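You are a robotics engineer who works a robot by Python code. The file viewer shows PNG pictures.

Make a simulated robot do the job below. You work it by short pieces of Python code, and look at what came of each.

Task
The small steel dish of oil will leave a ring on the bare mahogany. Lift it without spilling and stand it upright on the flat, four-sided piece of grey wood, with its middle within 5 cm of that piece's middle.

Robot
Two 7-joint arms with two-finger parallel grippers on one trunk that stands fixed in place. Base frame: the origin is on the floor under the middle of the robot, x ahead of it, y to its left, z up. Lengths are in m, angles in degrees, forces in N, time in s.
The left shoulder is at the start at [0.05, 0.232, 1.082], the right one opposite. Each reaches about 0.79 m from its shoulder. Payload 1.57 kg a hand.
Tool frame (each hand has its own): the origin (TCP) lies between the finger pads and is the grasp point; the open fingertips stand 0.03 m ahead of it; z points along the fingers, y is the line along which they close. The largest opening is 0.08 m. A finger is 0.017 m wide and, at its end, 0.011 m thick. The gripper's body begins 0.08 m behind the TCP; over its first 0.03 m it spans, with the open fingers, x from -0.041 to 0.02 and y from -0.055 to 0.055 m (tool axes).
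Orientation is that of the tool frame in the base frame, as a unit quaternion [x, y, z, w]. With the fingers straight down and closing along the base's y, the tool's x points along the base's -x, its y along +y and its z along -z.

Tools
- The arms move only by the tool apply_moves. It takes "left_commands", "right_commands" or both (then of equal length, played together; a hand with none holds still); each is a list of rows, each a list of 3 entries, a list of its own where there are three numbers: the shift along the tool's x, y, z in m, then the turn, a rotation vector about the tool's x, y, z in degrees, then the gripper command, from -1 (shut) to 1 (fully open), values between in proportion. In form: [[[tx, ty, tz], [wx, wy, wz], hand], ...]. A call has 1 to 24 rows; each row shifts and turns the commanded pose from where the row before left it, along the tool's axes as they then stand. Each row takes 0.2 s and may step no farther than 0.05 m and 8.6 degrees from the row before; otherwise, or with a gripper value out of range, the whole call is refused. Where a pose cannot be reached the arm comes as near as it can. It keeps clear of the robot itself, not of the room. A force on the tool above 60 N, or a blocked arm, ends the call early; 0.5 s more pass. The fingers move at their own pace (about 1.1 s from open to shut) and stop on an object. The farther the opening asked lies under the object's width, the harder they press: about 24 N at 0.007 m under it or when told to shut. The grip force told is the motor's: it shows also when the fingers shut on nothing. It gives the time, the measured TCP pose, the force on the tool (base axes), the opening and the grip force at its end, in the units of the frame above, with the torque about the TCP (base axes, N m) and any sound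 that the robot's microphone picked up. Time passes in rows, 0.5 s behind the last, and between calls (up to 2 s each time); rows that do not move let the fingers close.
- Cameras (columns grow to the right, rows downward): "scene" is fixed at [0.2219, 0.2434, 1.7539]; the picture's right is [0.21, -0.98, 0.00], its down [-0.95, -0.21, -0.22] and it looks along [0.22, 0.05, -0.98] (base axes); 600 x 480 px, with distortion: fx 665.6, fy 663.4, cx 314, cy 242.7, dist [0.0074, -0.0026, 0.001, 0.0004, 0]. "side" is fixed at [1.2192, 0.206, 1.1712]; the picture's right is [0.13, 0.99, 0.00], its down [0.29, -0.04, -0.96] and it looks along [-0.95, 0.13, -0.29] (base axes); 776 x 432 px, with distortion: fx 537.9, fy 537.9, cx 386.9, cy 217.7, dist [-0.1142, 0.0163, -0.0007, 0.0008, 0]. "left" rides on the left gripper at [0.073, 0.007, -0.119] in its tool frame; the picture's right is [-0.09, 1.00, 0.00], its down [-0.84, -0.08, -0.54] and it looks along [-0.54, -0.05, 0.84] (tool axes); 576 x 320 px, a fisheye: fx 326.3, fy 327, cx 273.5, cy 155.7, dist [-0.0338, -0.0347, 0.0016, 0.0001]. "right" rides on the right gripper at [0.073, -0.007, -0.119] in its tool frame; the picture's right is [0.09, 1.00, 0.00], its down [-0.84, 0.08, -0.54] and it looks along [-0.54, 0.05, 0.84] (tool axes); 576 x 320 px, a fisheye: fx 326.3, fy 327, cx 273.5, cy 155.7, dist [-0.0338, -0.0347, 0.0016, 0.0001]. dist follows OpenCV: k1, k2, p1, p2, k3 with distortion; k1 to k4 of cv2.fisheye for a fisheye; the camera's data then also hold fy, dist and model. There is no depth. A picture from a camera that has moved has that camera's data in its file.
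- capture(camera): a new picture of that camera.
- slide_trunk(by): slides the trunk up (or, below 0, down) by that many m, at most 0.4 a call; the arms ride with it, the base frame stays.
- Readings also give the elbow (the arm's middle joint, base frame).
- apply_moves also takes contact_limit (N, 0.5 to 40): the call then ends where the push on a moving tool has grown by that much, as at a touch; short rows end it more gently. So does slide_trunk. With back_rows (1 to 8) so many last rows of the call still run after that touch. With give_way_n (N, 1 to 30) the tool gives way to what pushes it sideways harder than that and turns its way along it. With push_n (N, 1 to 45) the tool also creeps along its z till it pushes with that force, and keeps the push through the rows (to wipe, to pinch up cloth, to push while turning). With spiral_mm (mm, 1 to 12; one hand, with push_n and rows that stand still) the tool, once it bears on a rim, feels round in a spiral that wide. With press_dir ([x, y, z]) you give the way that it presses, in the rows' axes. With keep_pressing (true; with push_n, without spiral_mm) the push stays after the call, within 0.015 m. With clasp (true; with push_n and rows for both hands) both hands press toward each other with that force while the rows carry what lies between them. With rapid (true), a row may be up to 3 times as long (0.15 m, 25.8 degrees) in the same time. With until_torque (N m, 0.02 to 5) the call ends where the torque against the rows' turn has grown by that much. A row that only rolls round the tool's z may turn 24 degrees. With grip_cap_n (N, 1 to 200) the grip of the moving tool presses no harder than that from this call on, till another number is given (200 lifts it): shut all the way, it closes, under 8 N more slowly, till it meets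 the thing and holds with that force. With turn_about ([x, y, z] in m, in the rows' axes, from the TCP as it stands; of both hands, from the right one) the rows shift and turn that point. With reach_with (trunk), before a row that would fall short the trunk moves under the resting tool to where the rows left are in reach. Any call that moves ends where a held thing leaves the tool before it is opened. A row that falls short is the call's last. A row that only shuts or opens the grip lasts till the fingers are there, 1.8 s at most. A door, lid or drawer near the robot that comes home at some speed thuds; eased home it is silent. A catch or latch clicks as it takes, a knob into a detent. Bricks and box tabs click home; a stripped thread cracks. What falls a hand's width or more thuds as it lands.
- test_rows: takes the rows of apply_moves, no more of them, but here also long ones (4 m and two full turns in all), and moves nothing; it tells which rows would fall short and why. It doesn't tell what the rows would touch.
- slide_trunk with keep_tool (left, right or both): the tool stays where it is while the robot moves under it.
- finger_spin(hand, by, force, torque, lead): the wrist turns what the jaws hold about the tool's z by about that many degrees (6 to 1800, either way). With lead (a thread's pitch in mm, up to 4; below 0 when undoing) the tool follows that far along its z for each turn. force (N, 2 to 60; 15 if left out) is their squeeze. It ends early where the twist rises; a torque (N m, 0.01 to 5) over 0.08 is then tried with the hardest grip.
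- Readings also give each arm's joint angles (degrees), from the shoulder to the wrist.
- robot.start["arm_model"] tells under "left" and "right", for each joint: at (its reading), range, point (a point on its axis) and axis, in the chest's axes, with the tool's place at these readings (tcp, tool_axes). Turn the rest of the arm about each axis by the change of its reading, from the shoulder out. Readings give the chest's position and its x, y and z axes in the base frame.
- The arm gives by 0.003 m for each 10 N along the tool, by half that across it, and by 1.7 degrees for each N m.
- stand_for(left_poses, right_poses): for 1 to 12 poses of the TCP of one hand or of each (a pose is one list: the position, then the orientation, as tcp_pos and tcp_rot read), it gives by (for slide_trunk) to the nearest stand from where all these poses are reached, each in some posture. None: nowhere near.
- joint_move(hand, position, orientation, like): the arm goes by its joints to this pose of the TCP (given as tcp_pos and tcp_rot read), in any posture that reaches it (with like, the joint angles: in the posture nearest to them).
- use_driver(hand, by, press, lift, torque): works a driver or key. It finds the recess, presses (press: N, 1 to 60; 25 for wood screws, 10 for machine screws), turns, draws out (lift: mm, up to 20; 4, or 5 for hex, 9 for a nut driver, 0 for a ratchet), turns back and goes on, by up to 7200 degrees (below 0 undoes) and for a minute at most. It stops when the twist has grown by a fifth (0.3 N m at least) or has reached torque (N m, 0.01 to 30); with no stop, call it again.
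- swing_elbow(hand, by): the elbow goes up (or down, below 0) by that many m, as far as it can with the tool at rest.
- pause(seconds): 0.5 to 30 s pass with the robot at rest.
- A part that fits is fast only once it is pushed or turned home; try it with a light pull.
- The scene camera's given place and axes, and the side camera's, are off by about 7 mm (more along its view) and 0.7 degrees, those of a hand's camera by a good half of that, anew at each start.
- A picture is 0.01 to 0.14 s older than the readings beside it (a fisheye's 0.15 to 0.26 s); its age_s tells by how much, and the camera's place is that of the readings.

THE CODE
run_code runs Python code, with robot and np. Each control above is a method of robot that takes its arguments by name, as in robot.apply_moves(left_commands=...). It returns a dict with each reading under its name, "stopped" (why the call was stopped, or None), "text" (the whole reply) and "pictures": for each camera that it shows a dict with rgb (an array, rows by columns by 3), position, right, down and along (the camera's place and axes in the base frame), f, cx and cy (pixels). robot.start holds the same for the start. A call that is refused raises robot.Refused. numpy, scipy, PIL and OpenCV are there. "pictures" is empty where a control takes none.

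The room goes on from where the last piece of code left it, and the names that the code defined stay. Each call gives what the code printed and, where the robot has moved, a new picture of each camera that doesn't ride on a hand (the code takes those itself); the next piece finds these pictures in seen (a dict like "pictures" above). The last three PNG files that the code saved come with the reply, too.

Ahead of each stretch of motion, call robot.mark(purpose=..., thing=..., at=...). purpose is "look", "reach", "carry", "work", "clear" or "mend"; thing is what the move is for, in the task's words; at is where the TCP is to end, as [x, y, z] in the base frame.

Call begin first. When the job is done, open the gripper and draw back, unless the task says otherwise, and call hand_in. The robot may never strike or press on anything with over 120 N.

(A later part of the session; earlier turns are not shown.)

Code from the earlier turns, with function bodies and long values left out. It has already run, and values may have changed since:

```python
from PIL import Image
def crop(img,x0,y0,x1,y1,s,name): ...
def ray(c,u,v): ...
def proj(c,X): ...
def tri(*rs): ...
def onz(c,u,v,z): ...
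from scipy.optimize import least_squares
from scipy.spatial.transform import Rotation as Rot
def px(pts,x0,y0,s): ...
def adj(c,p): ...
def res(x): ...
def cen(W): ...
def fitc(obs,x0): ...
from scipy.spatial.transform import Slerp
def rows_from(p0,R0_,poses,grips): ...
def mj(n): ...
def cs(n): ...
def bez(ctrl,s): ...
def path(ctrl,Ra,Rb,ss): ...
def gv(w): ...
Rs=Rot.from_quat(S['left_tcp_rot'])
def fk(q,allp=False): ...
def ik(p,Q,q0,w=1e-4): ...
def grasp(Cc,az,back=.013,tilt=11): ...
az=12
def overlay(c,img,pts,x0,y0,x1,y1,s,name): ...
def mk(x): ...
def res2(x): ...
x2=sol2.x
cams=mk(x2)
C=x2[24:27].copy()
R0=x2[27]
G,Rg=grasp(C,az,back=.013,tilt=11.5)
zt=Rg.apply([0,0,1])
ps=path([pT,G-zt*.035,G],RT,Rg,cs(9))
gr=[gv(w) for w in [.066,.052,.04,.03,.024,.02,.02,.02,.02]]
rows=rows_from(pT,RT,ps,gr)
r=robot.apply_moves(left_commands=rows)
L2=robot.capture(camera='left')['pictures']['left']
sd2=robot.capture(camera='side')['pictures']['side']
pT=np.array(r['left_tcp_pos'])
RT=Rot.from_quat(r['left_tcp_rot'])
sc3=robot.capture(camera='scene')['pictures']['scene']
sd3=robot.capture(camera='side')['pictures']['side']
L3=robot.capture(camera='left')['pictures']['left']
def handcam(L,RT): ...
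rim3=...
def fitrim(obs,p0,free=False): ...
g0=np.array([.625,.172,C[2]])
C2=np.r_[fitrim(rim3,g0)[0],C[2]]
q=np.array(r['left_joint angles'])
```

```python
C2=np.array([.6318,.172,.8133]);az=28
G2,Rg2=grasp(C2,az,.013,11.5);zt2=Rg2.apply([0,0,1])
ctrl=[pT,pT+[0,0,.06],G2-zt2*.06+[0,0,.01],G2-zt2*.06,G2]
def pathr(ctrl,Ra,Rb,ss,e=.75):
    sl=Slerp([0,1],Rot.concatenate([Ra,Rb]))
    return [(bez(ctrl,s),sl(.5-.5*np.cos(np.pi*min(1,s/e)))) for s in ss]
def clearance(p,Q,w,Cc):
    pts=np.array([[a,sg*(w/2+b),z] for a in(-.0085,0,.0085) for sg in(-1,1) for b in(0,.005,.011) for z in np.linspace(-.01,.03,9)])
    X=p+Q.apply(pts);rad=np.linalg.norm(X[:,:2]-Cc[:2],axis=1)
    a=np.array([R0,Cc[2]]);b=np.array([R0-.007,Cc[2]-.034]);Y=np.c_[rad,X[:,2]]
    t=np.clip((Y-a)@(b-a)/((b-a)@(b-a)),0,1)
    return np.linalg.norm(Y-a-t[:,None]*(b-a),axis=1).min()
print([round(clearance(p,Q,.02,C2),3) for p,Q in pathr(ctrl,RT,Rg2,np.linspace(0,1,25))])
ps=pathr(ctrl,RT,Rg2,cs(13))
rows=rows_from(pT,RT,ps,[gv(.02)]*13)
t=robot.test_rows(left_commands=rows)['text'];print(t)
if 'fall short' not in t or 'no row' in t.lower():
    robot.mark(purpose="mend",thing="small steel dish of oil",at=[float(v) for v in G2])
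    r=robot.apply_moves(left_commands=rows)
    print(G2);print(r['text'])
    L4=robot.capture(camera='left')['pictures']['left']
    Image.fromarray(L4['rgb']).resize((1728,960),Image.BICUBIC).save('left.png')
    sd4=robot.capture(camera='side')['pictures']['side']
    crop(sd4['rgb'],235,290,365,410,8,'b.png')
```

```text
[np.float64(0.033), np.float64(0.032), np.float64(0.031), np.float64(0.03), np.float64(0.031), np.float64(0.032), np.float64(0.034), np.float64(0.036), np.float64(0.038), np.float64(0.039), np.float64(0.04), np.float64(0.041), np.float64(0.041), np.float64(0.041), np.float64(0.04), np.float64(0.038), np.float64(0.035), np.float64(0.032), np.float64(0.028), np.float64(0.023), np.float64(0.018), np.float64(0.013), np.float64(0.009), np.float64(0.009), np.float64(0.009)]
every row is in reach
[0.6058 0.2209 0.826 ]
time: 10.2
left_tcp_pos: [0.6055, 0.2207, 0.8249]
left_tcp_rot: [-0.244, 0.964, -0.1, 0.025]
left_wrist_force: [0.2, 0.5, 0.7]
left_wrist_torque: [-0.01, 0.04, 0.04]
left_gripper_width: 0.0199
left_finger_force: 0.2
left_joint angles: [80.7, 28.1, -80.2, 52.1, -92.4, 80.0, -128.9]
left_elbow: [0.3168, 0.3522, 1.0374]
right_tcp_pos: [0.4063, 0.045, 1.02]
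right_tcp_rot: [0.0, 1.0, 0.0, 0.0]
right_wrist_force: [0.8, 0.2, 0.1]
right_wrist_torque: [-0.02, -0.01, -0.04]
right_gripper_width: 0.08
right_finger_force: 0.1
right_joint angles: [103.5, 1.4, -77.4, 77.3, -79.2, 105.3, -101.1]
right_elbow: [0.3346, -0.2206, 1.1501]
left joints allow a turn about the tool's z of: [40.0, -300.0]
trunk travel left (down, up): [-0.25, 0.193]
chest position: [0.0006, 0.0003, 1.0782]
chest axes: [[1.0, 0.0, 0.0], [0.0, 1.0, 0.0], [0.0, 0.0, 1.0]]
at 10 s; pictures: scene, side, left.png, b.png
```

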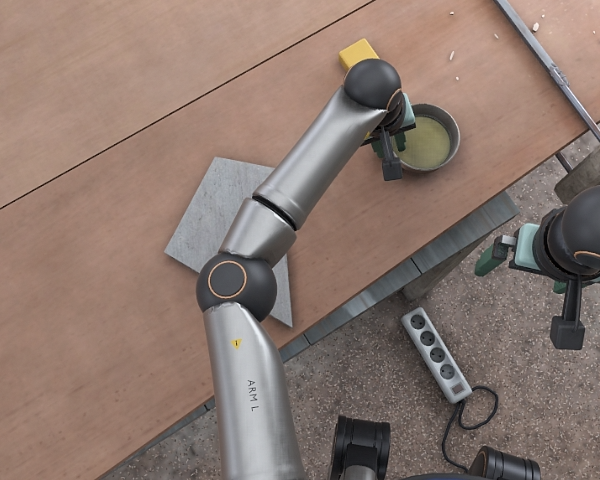

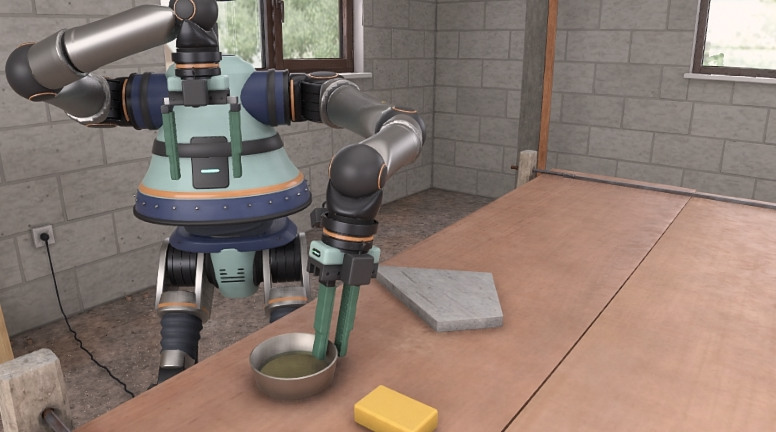

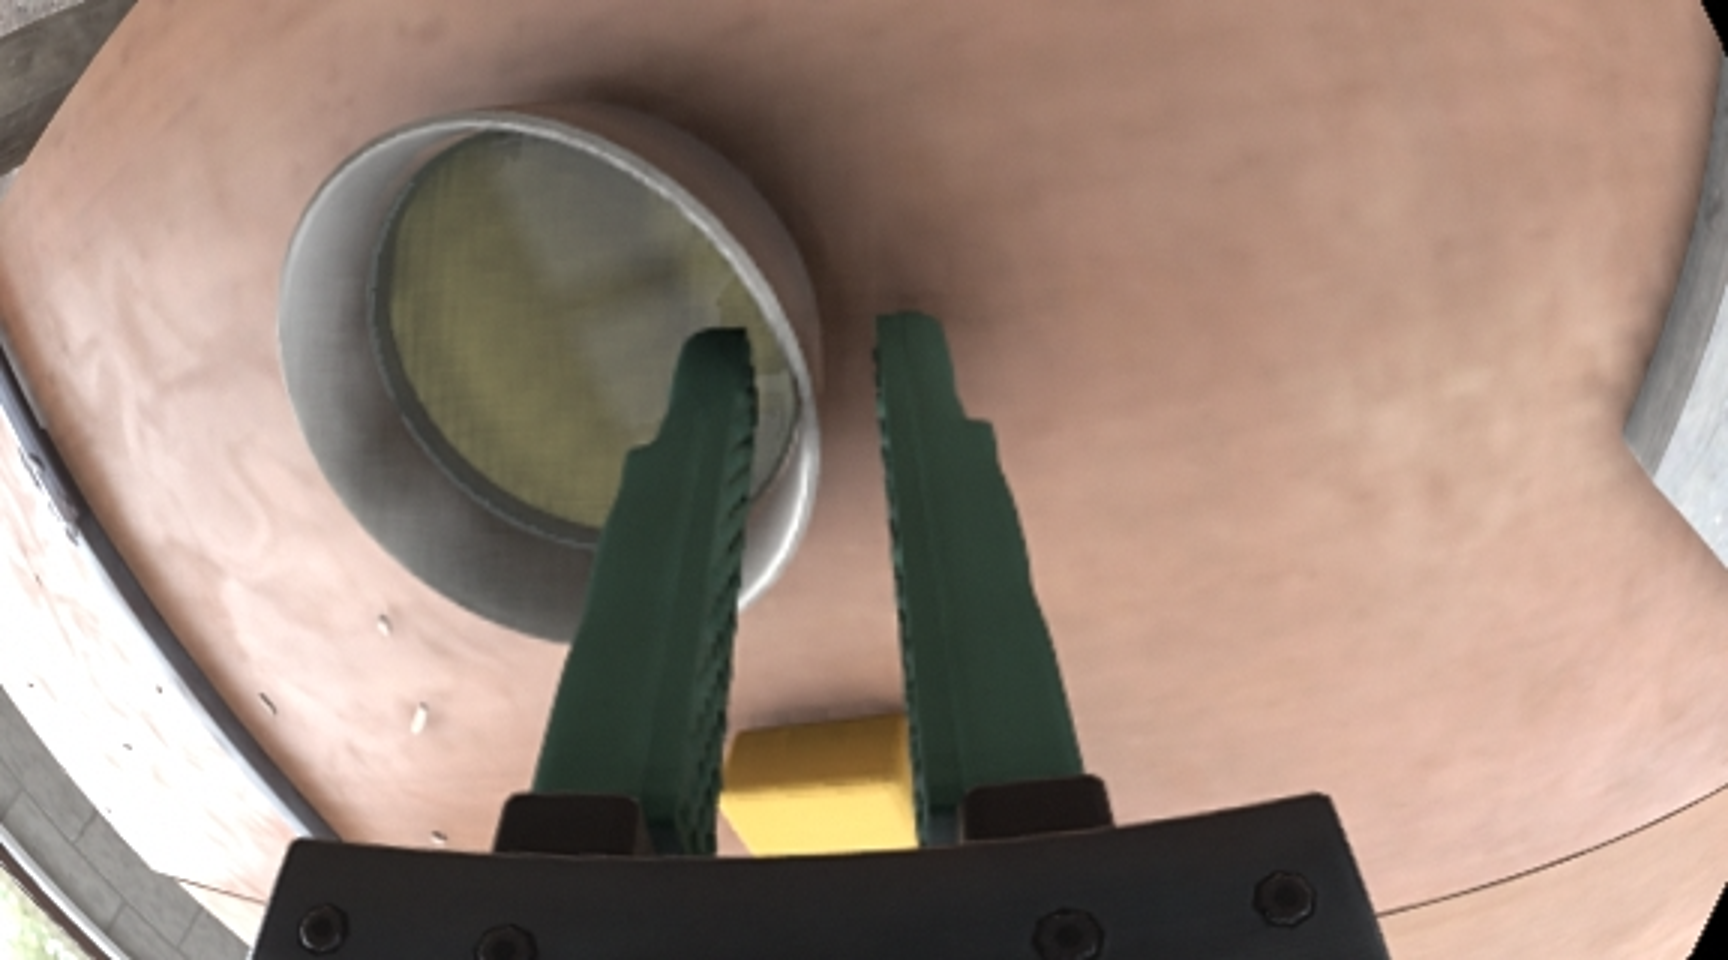

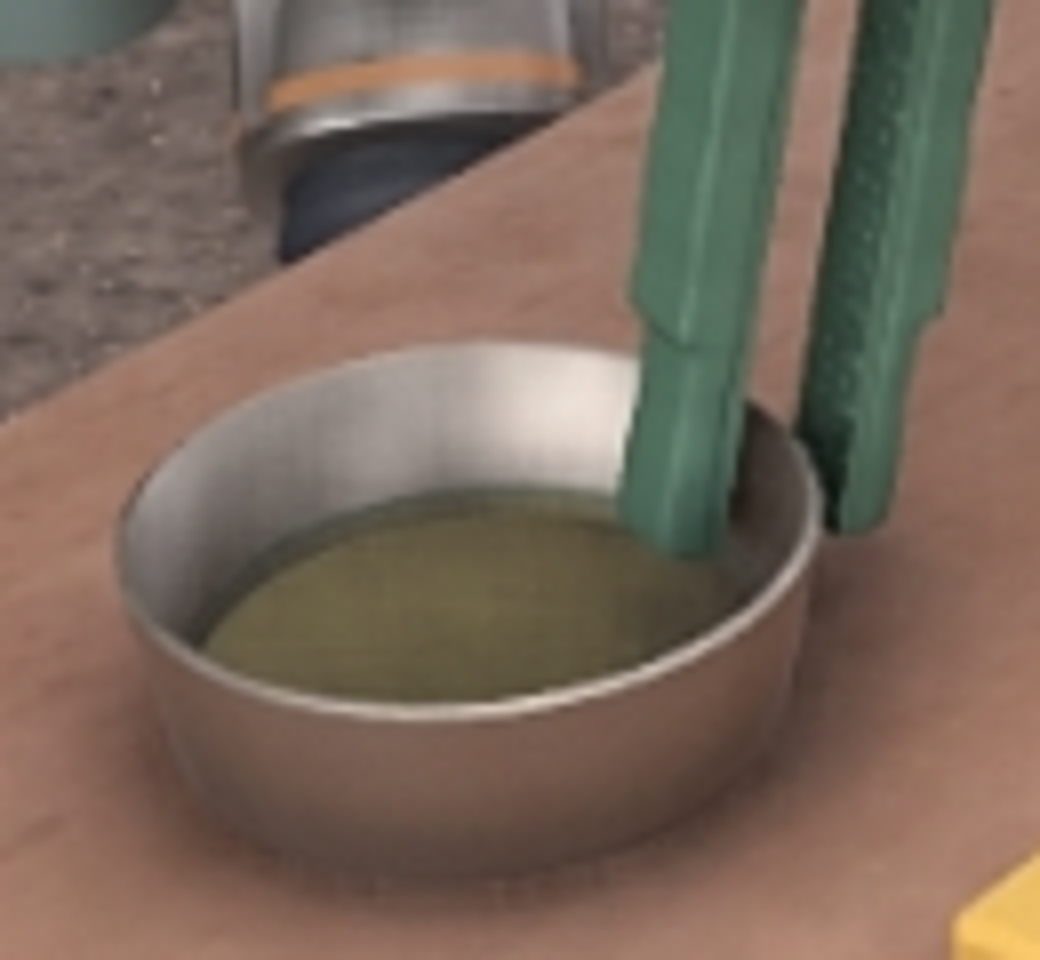

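```python
robot.mark(purpose="reach",thing="small steel dish of oil",at=[float(v) for v in r['left_tcp_pos']])
Z=[0,0,0]
r=robot.apply_moves(left_commands=[[Z,Z,gv(.013)],[Z,Z,gv(.006)],[Z,Z,-1],[Z,Z,-1]])
print(r['text'])
L5=robot.capture(camera='left')['pictures']['left']
Image.fromarray(L5['rgb']).resize((1728,960),Image.BICUBIC).save('left.png')
sd5=robot.capture(camera='side')['pictures']['side']
crop(sd5['rgb'],235,290,365,410,8,'b.png')
```

```text
time: 11.5
left_tcp_pos: [0.6063, 0.2192, 0.8259]
left_tcp_rot: [-0.244, 0.964, -0.099, 0.025]
left_wrist_force: [0.7, -0.9, -0.1]
left_mean force: [0.22, -0.26, -0.03]
left_wrist_torque: [0.03, 0.04, 0.01]
left_gripper_width: 0.0032
left_finger_force: 24.1
left_joint angles: [80.8, 28.1, -80.2, 52.1, -92.4, 80.1, -128.9]
left_elbow: [0.3168, 0.3522, 1.0374]
right_tcp_pos: [0.4063, 0.045, 1.02]
right_tcp_rot: [0.0, 1.0, 0.0, 0.0]
right_wrist_force: [-0.8, -0.1, -0.4]
right_mean force: [0.03, -0.01, -0.08]
right_wrist_torque: [-0.03, 0.02, 0.0]
right_gripper_width: 0.08
right_finger_force: 0.0
right_joint angles: [103.5, 1.4, -77.4, 77.3, -79.2, 105.3, -101.1]
right_elbow: [0.3346, -0.2206, 1.1501]
left joints allow a turn about the tool's z of: [40.0, -300.0]
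trunk travel left (down, up): [-0.25, 0.193]
chest position: [0.0006, 0.0003, 1.0782]
chest axes: [[1.0, 0.0, 0.0], [0.0, 1.0, 0.0], [0.0, 0.0, 1.0]]
at 12 s; pictures: scene, side, left.png, b.png
```

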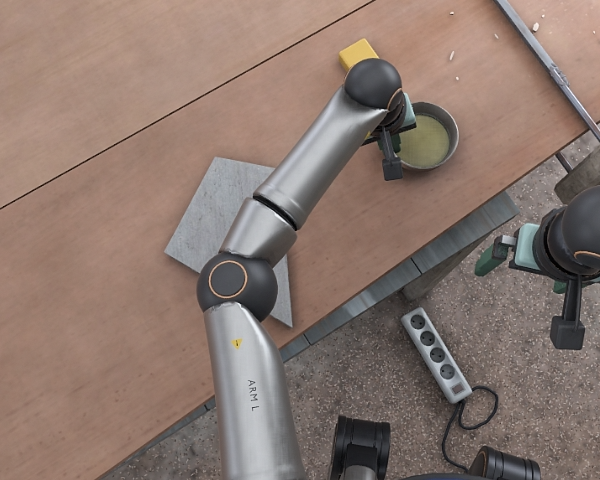

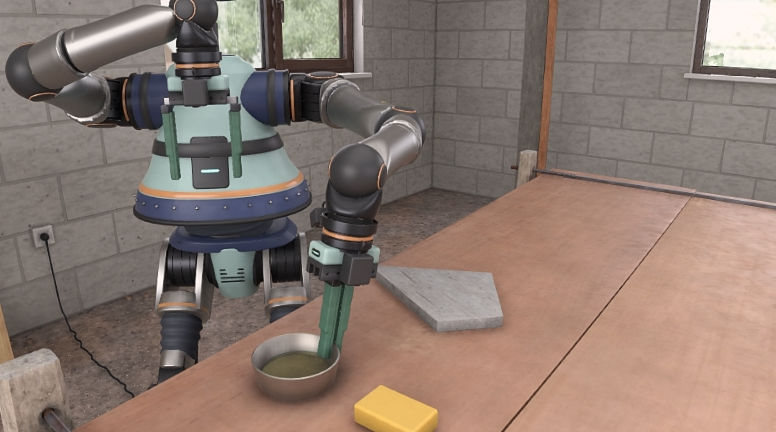

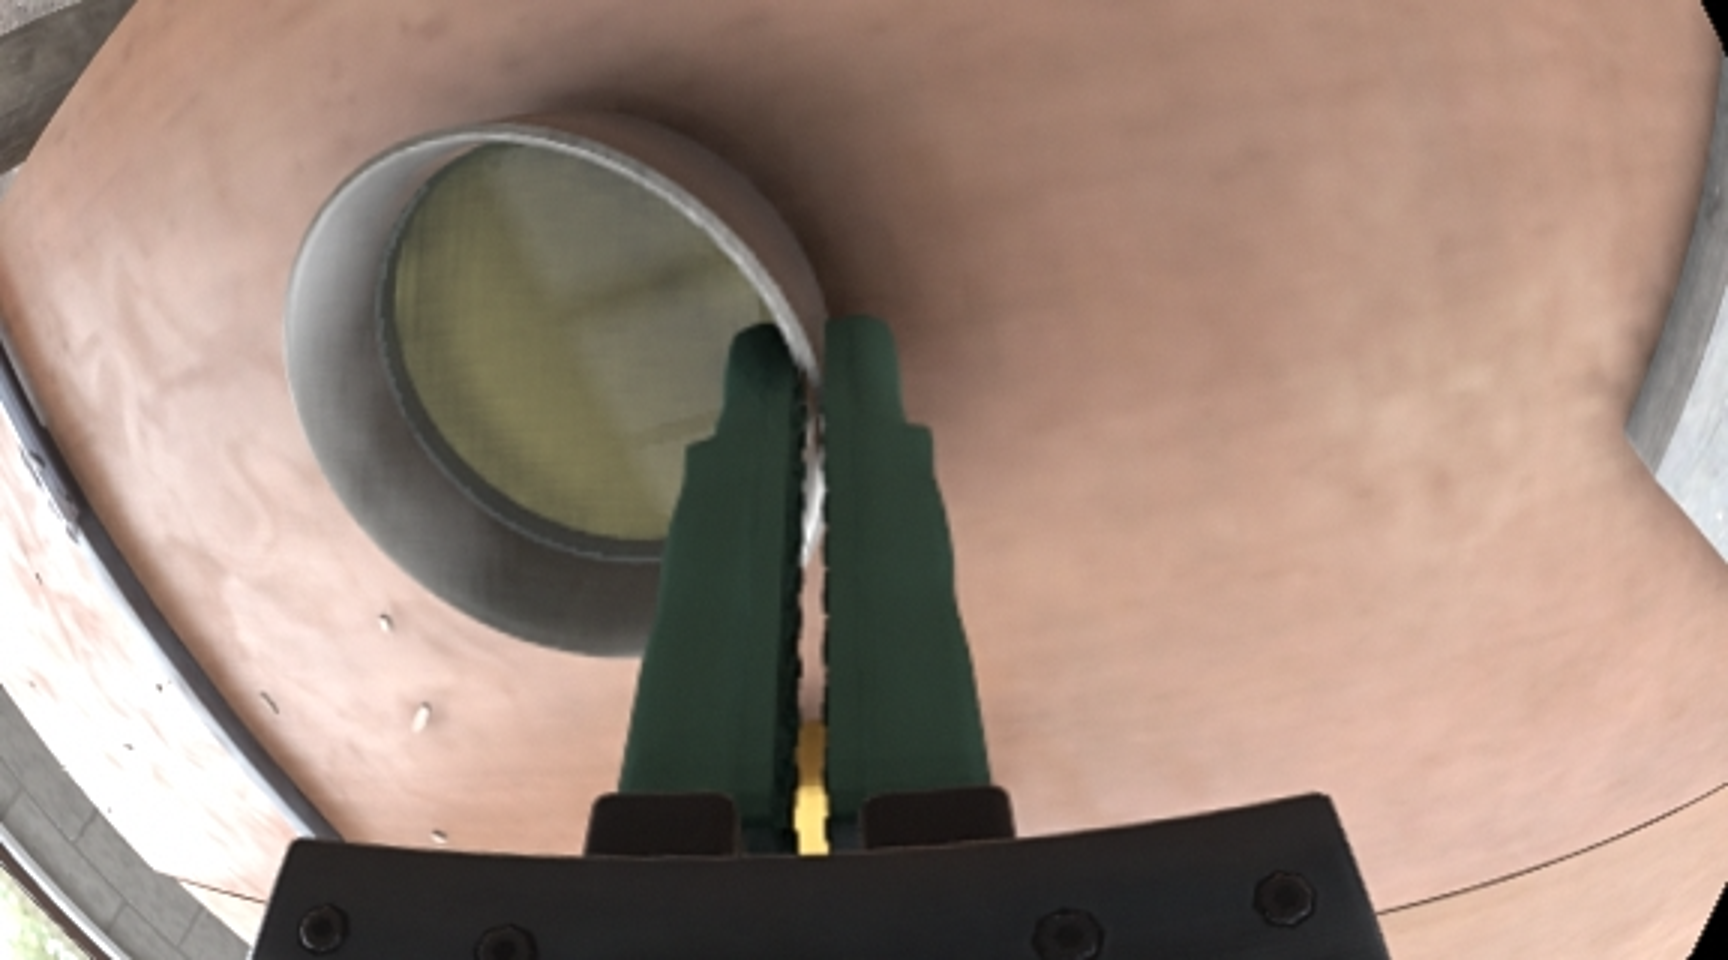

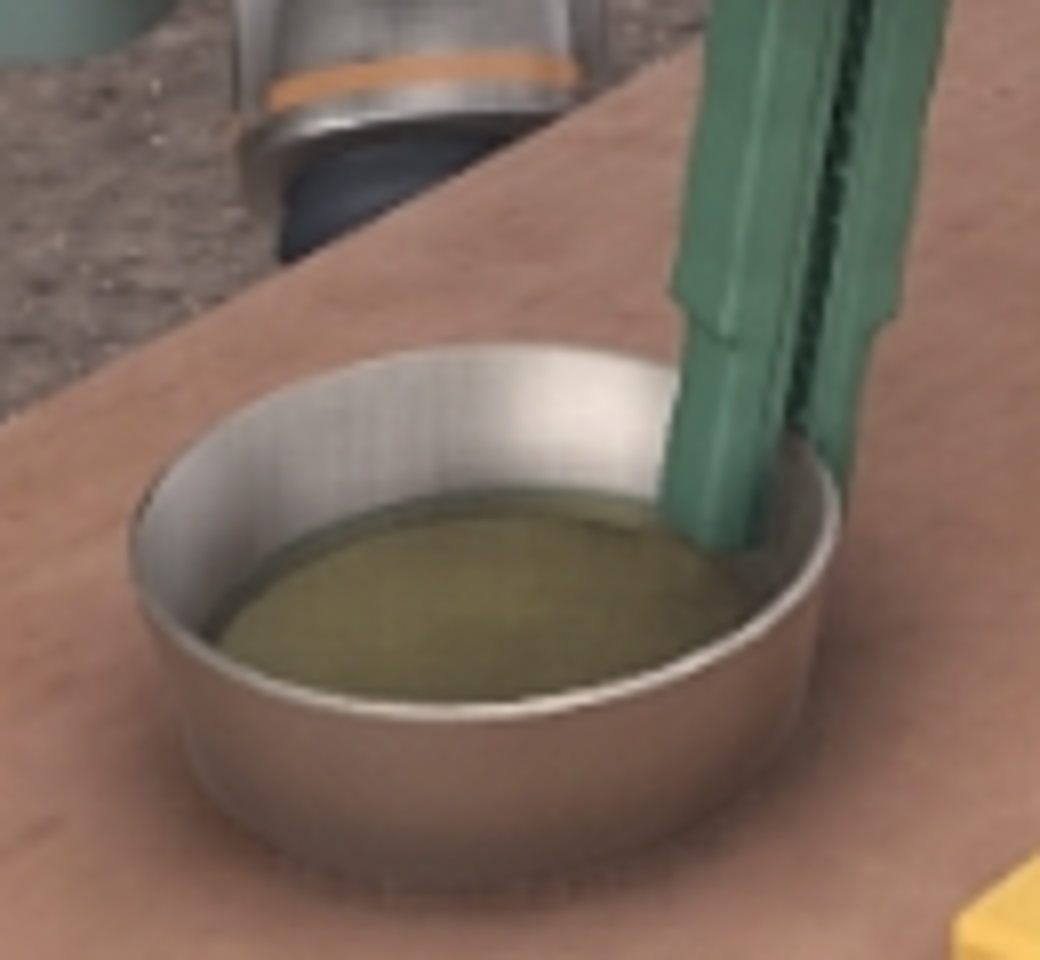

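```python
pG=np.array(r['left_tcp_pos']);RG=Rot.from_quat(r['left_tcp_rot'])
up=pG+[0,0,.045]
rows=rows_from(pG,RG,path([pG,up],RG,RG,cs(7)),[-1]*7)
robot.mark(purpose="carry",thing="small steel dish of oil",at=[float(v) for v in up])
r=robot.apply_moves(left_commands=rows)
print(r['text'])
L6=robot.capture(camera='left')['pictures']['left']
Image.fromarray(L6['rgb']).resize((1728,960),Image.BICUBIC).save('left.png')
sd6=robot.capture(camera='side')['pictures']['side']
crop(sd6['rgb'],235,270,365,390,8,'b.png')
```

```text
time: 13.7
left_tcp_pos: [0.6053, 0.2209, 0.872]
left_tcp_rot: [-0.244, 0.964, -0.099, 0.025]
left_wrist_force: [-0.1, -0.5, -1.1]
left_wrist_torque: [0.05, 0.04, 0.02]
left_gripper_width: 0.0031
left_finger_force: 24.1
left_joint angles: [85.2, 28.6, -79.3, 53.2, -91.3, 84.9, -127.7]
left_elbow: [0.3167, 0.3555, 1.061]
right_tcp_pos: [0.4064, 0.045, 1.02]
right_tcp_rot: [0.0, 1.0, 0.0, 0.0]
right_wrist_force: [0.0, 0.7, -0.4]
right_wrist_torque: [-0.02, -0.02, 0.01]
right_gripper_width: 0.08
right_finger_force: 0.1
right_joint angles: [103.5, 1.4, -77.4, 77.3, -79.2, 105.3, -101.1]
right_elbow: [0.3346, -0.2206, 1.1501]
left joints allow a turn about the tool's z of: [40.0, -300.0]
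trunk travel left (down, up): [-0.25, 0.193]
chest position: [0.0006, 0.0003, 1.0782]
chest axes: [[1.0, 0.0, -0.0001], [0.0, 1.0, 0.0], [0.0001, 0.0, 1.0]]
at 14 s; pictures: scene, side, left.png, b.png
```

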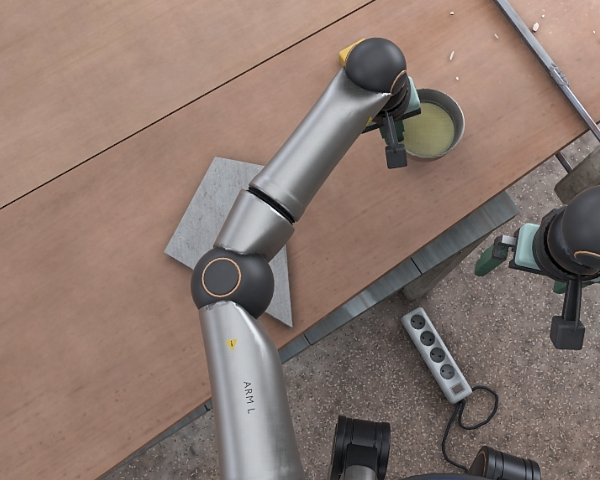

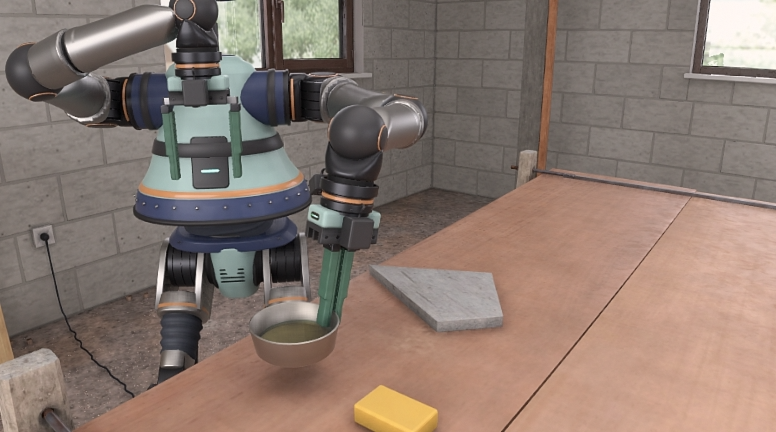

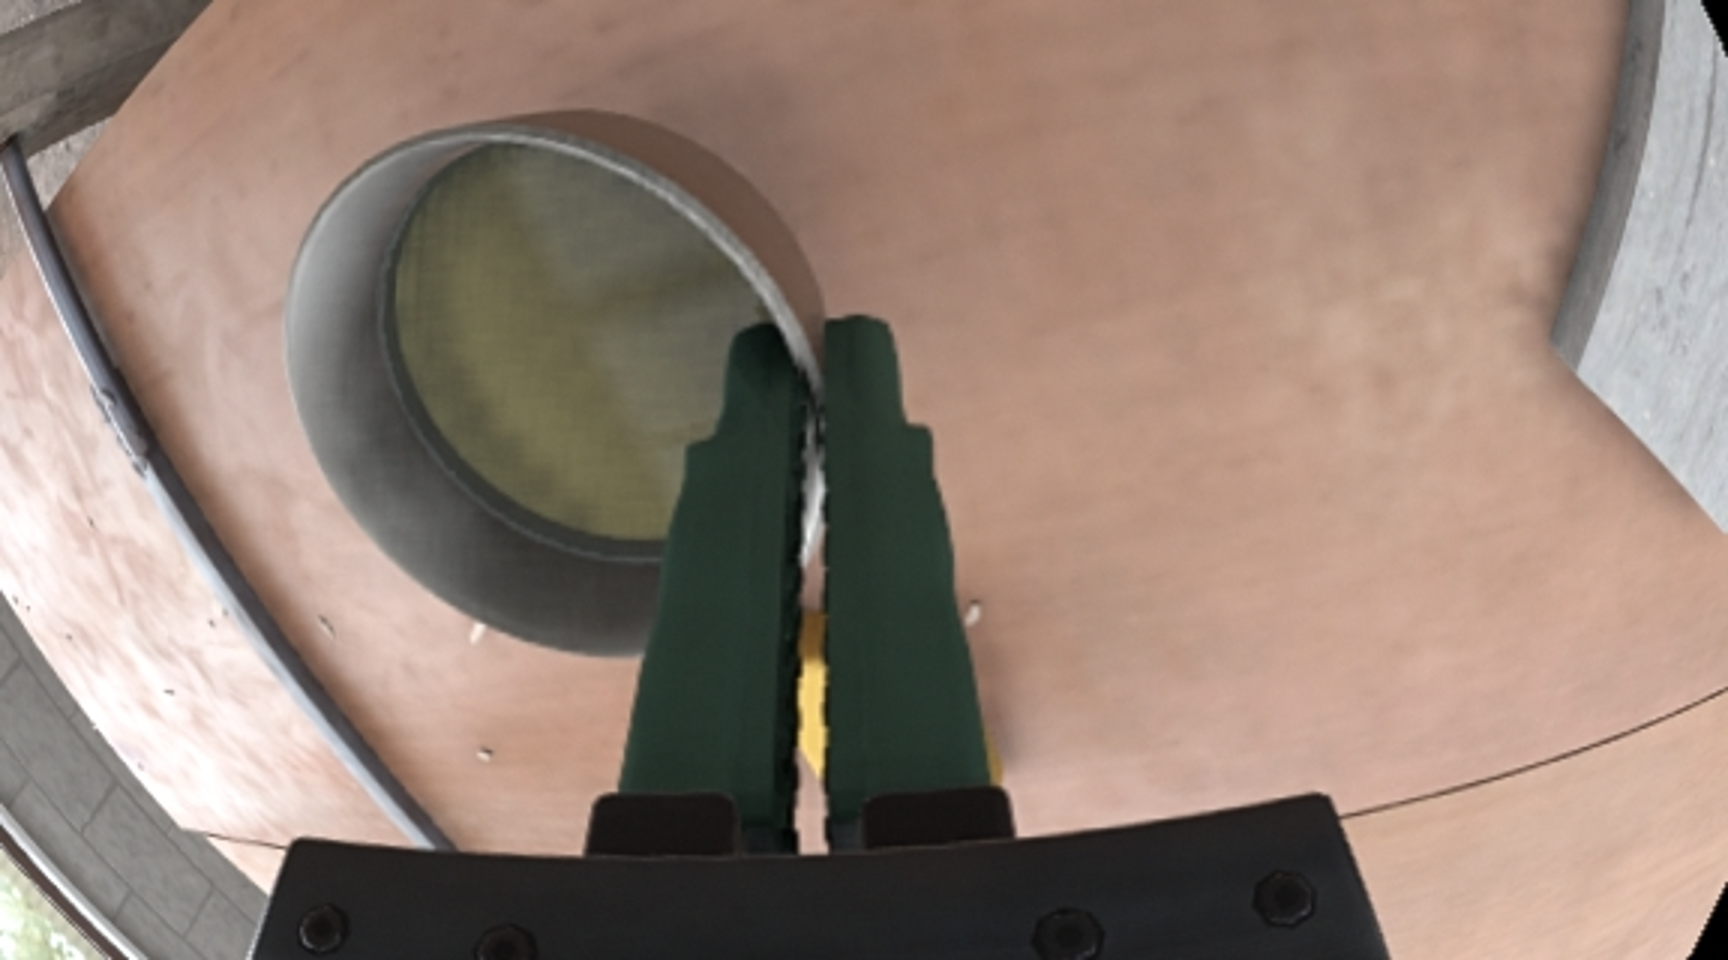

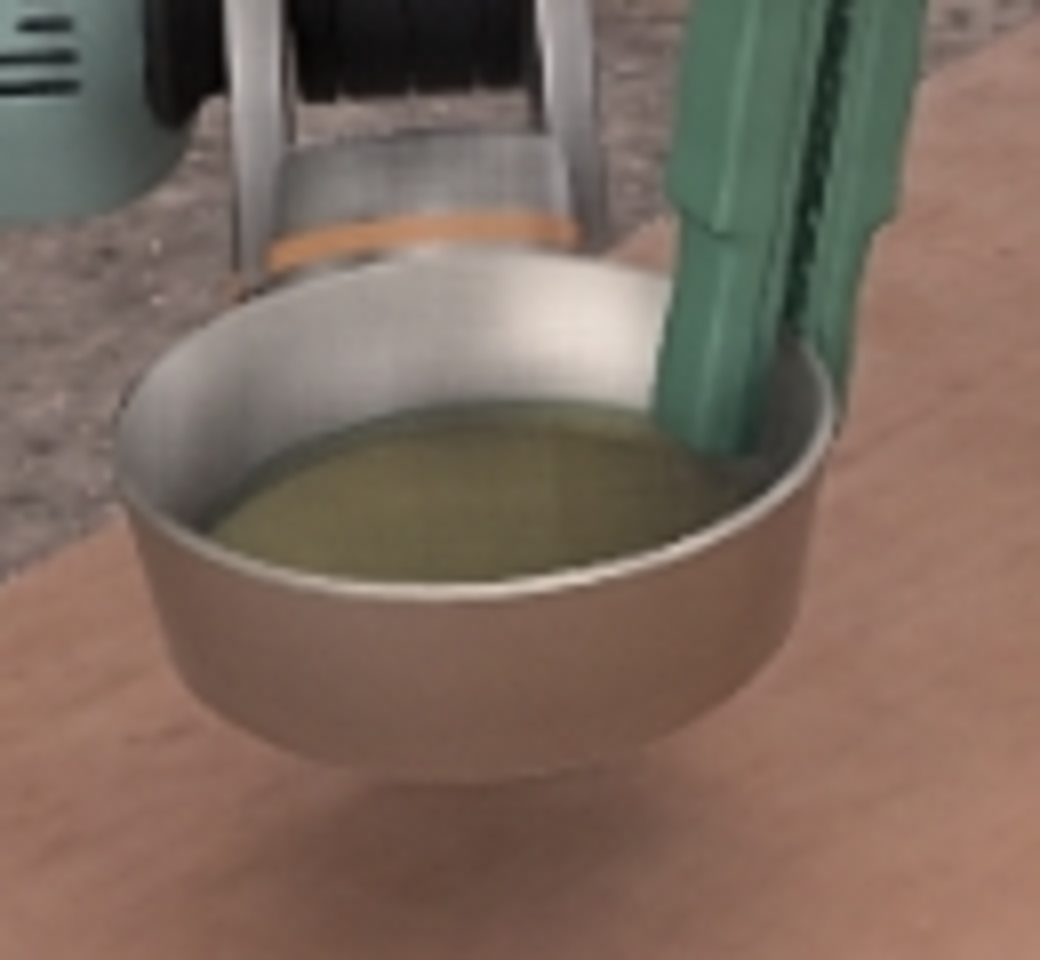

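```python
pT=np.array(r['left_tcp_pos']);RT=Rot.from_quat(r['left_tcp_rot'])
off=np.array([.0272,-.0462,0])
T=np.array([.433,.410])
Rz=Rot.from_euler('z',-8,degrees=True);RP=Rz*RT
zpl=.8255+.0167
PL=np.r_[T-Rz.apply(off)[:2],zpl]
HV=PL+[0,0,.013]
ps=path([pT,pT+(HV-pT)*[.4,.4,0]+[0,0,.005],np.r_[HV[:2]-(HV-pT)[:2]*.1,pT[2]+.005],HV],RT,RP,.5*(mj(22)+cs(22)))
rows=rows_from(pT,RT,ps,[-1]*22)
print([round(float(np.linalg.norm(a[0])),3) for a in rows])
t=robot.test_rows(left_commands=rows+rows_from(HV,RP,[(PL,RP),(PL+[-.01,.02,.1],RP)],[-1,-1]))['text'];print(t)
if 'every row is in reach' in t:
    robot.mark(purpose="carry",thing="small steel dish of oil",at=[float(v) for v in PL])
    r=robot.apply_moves(left_commands=rows)
    print(HV);print(r['text'])
    L7=robot.capture(camera='left')['pictures']['left']
    Image.fromarray(L7['rgb']).resize((1728,960),Image.BICUBIC).save('left.png')
    sd7=robot.capture(camera='side')['pictures']['side']
    crop(sd7['rgb'],355,215,525,345,6,'b.png')
```

```text
[0.001, 0.004, 0.007, 0.011, 0.015, 0.019, 0.022, 0.025, 0.027, 0.028, 0.028, 0.026, 0.023, 0.02, 0.016, 0.012, 0.009, 0.006, 0.004, 0.002, 0.001, 0.0]
every row is in reach
[0.4125 0.4595 0.8552]
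time: 18.2
left_tcp_pos: [0.4139, 0.4601, 0.8544]
left_tcp_rot: [-0.175, 0.979, -0.101, 0.016]
left_wrist_force: [0.1, -0.2, -0.9]
left_wrist_torque: [0.07, 0.03, 0.0]
left_gripper_width: 0.0031
left_finger_force: 23.4
left_joint angles: [75.0, 80.8, -76.7, 89.0, -81.9, 83.1, -152.5]
left_elbow: [0.1147, 0.5197, 1.0678]
right_tcp_pos: [0.4064, 0.045, 1.02]
right_tcp_rot: [0.0, 1.0, 0.0, 0.0]
right_wrist_force: [-0.2, 0.3, 0.2]
right_wrist_torque: [-0.02, 0.0, -0.03]
right_gripper_width: 0.08
right_finger_force: 0.1
right_joint angles: [103.1, 1.5, -77.6, 77.7, -79.5, 104.9, -101.0]
right_elbow: [0.3353, -0.2199, 1.154]
left joints allow a turn about the tool's z of: [20.0, -320.0]
trunk travel left (down, up): [-0.25, 0.193]
chest position: [-0.0007, -0.0002, 1.0816]
chest axes: [[1.0, 0.0, -0.0001], [0.0, 1.0, -0.0001], [0.0001, 0.0001, 1.0]]
at 18 s; pictures: scene, side, left.png, b.png
```

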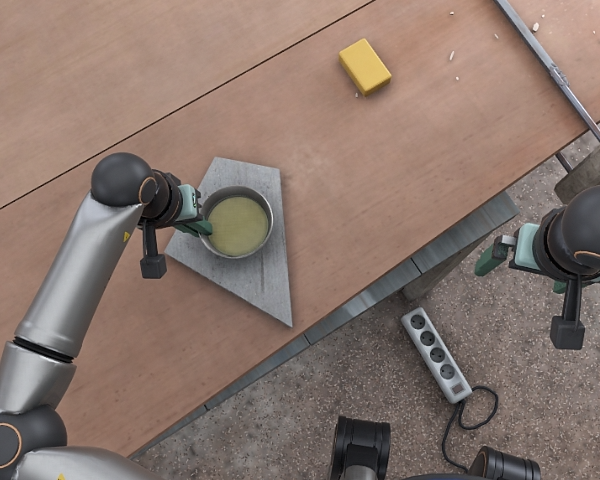

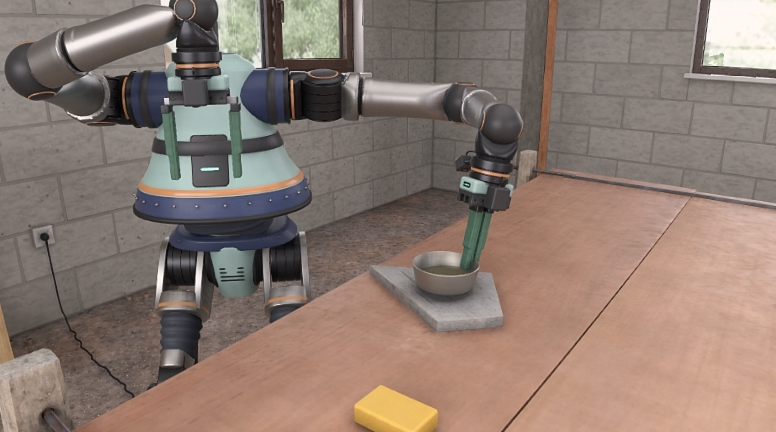

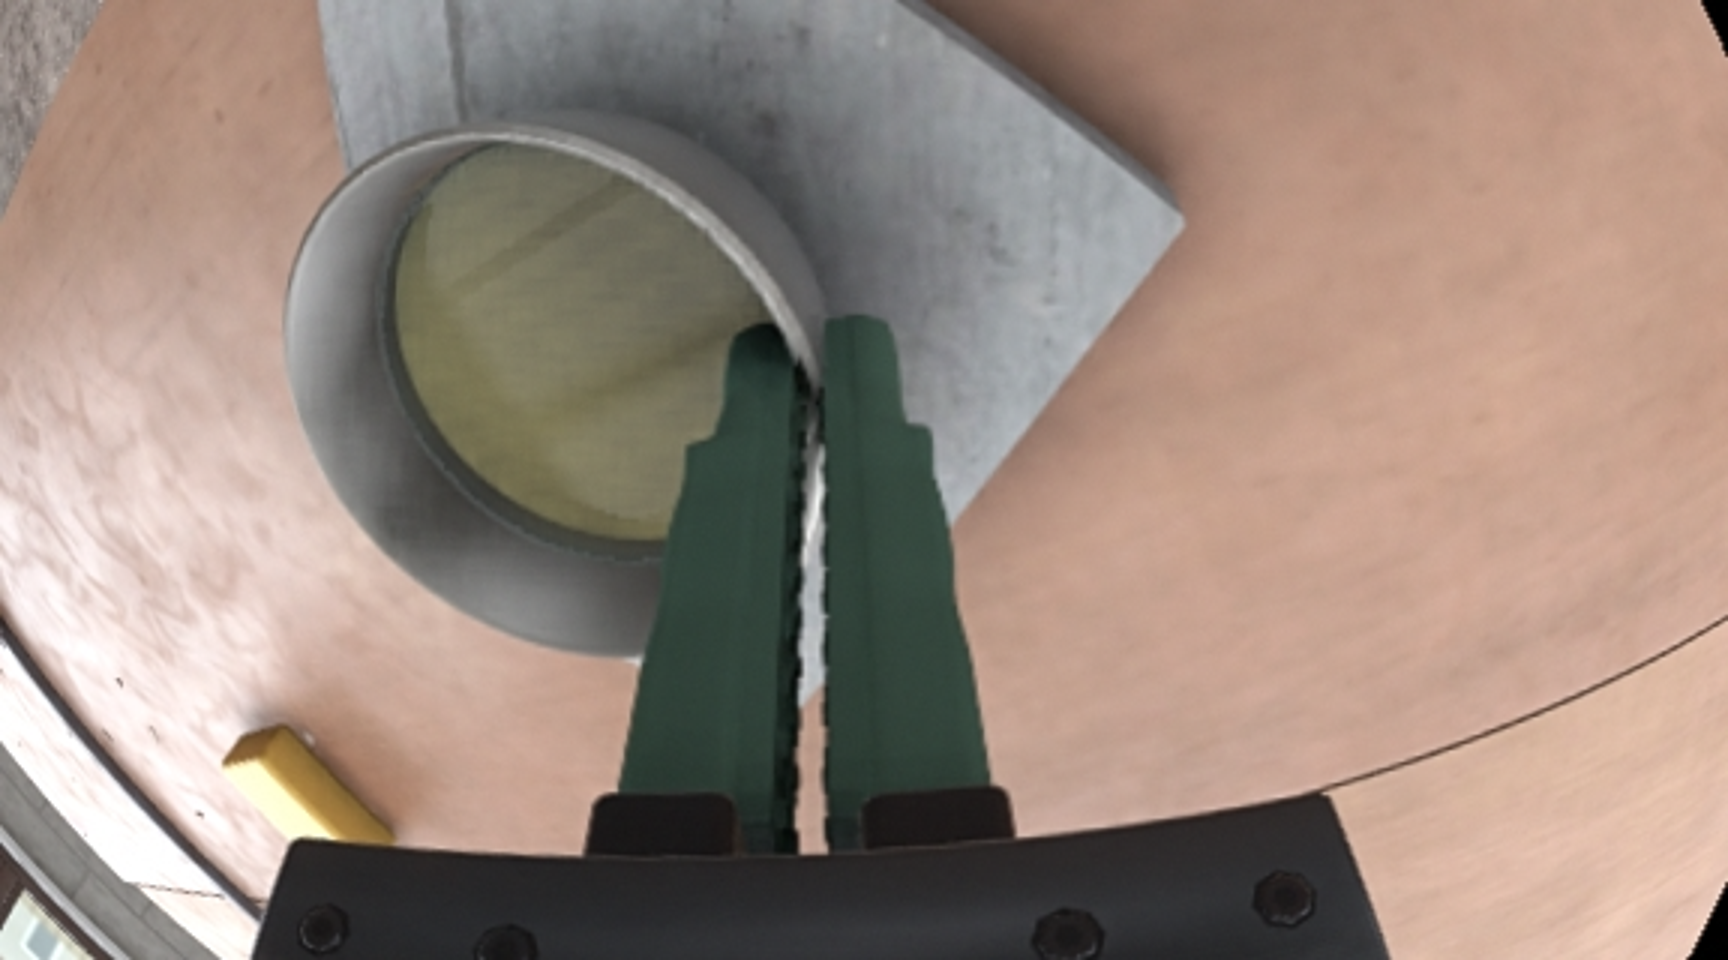

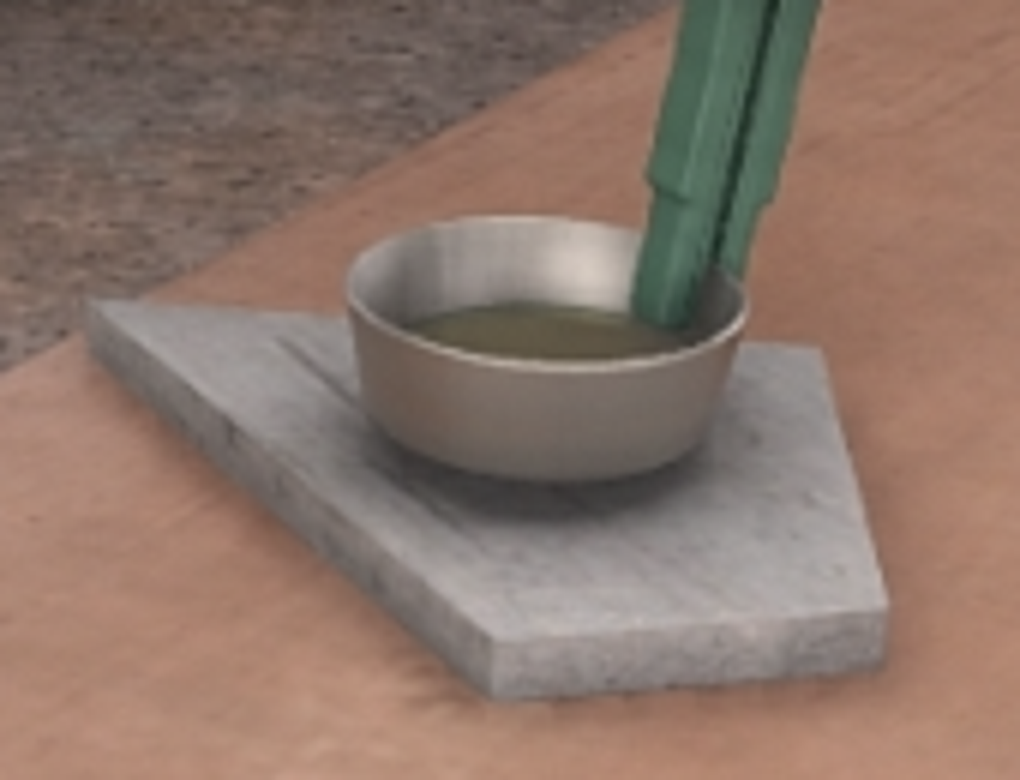

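```python
pT=np.array(r['left_tcp_pos']);RT=Rot.from_quat(r['left_tcp_rot'])
dz=np.cumsum([.002,.003,.003,.002,.0015,.001,.001,.001,.001,.001])
rows=rows_from(pT,RT,[(pT-[0,0,d],RT) for d in dz],[-1]*len(dz))
robot.mark(purpose="carry",thing="small steel dish of oil",at=[float(pT[0]),float(pT[1]),zpl])
r=robot.apply_moves(left_commands=rows,contact_limit=2.0)
print(r['stopped']);print(r['text'])
L8=robot.capture(camera='left')['pictures']['left']
Image.fromarray(L8['rgb']).resize((1728,960),Image.BICUBIC).save('left.png')
sd8=robot.capture(camera='side')['pictures']['side']
crop(sd8['rgb'],355,215,525,345,6,'b.png')
```

```text
stopped in row 6 (left hand): the force on the tool changed by as much as was asked; the commanded pose now lies on the row's line, as far along as the tool got
time: 19.9
left_tcp_pos: [0.4132, 0.4601, 0.8423]
left_tcp_rot: [-0.174, 0.979, -0.101, 0.017]
left_wrist_force: [0.7, -0.6, -0.2]
left_wrist_torque: [0.08, -0.05, -0.06]
left_gripper_width: 0.0031
left_finger_force: 24.1
left_joint angles: [73.7, 80.9, -77.3, 89.0, -81.9, 81.3, -153.0]
left_elbow: [0.1119, 0.5217, 1.067]
right_tcp_pos: [0.4063, 0.045, 1.02]
right_tcp_rot: [0.0, 1.0, 0.0, 0.0]
right_wrist_force: [0.0, 0.2, 0.7]
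right_wrist_torque: [0.01, -0.01, 0.02]
right_gripper_width: 0.08
right_finger_force: 0.0
right_joint angles: [103.1, 1.5, -77.6, 77.7, -79.5, 104.9, -101.0]
right_elbow: [0.3353, -0.2199, 1.154]
left joints allow a turn about the tool's z of: [20.0, -320.0]
trunk travel left (down, up): [-0.25, 0.193]
chest position: [-0.0008, -0.0003, 1.0816]
chest axes: [[1.0, 0.0, 0.0], [0.0, 1.0, 0.0], [0.0, 0.0, 1.0]]
stopped in row 6 (left hand): the force on the tool changed by as much as was asked; the commanded pose now lies on the row's line, as far along as the tool got
at 20 s; pictures: scene, side, left.png, b.png
```

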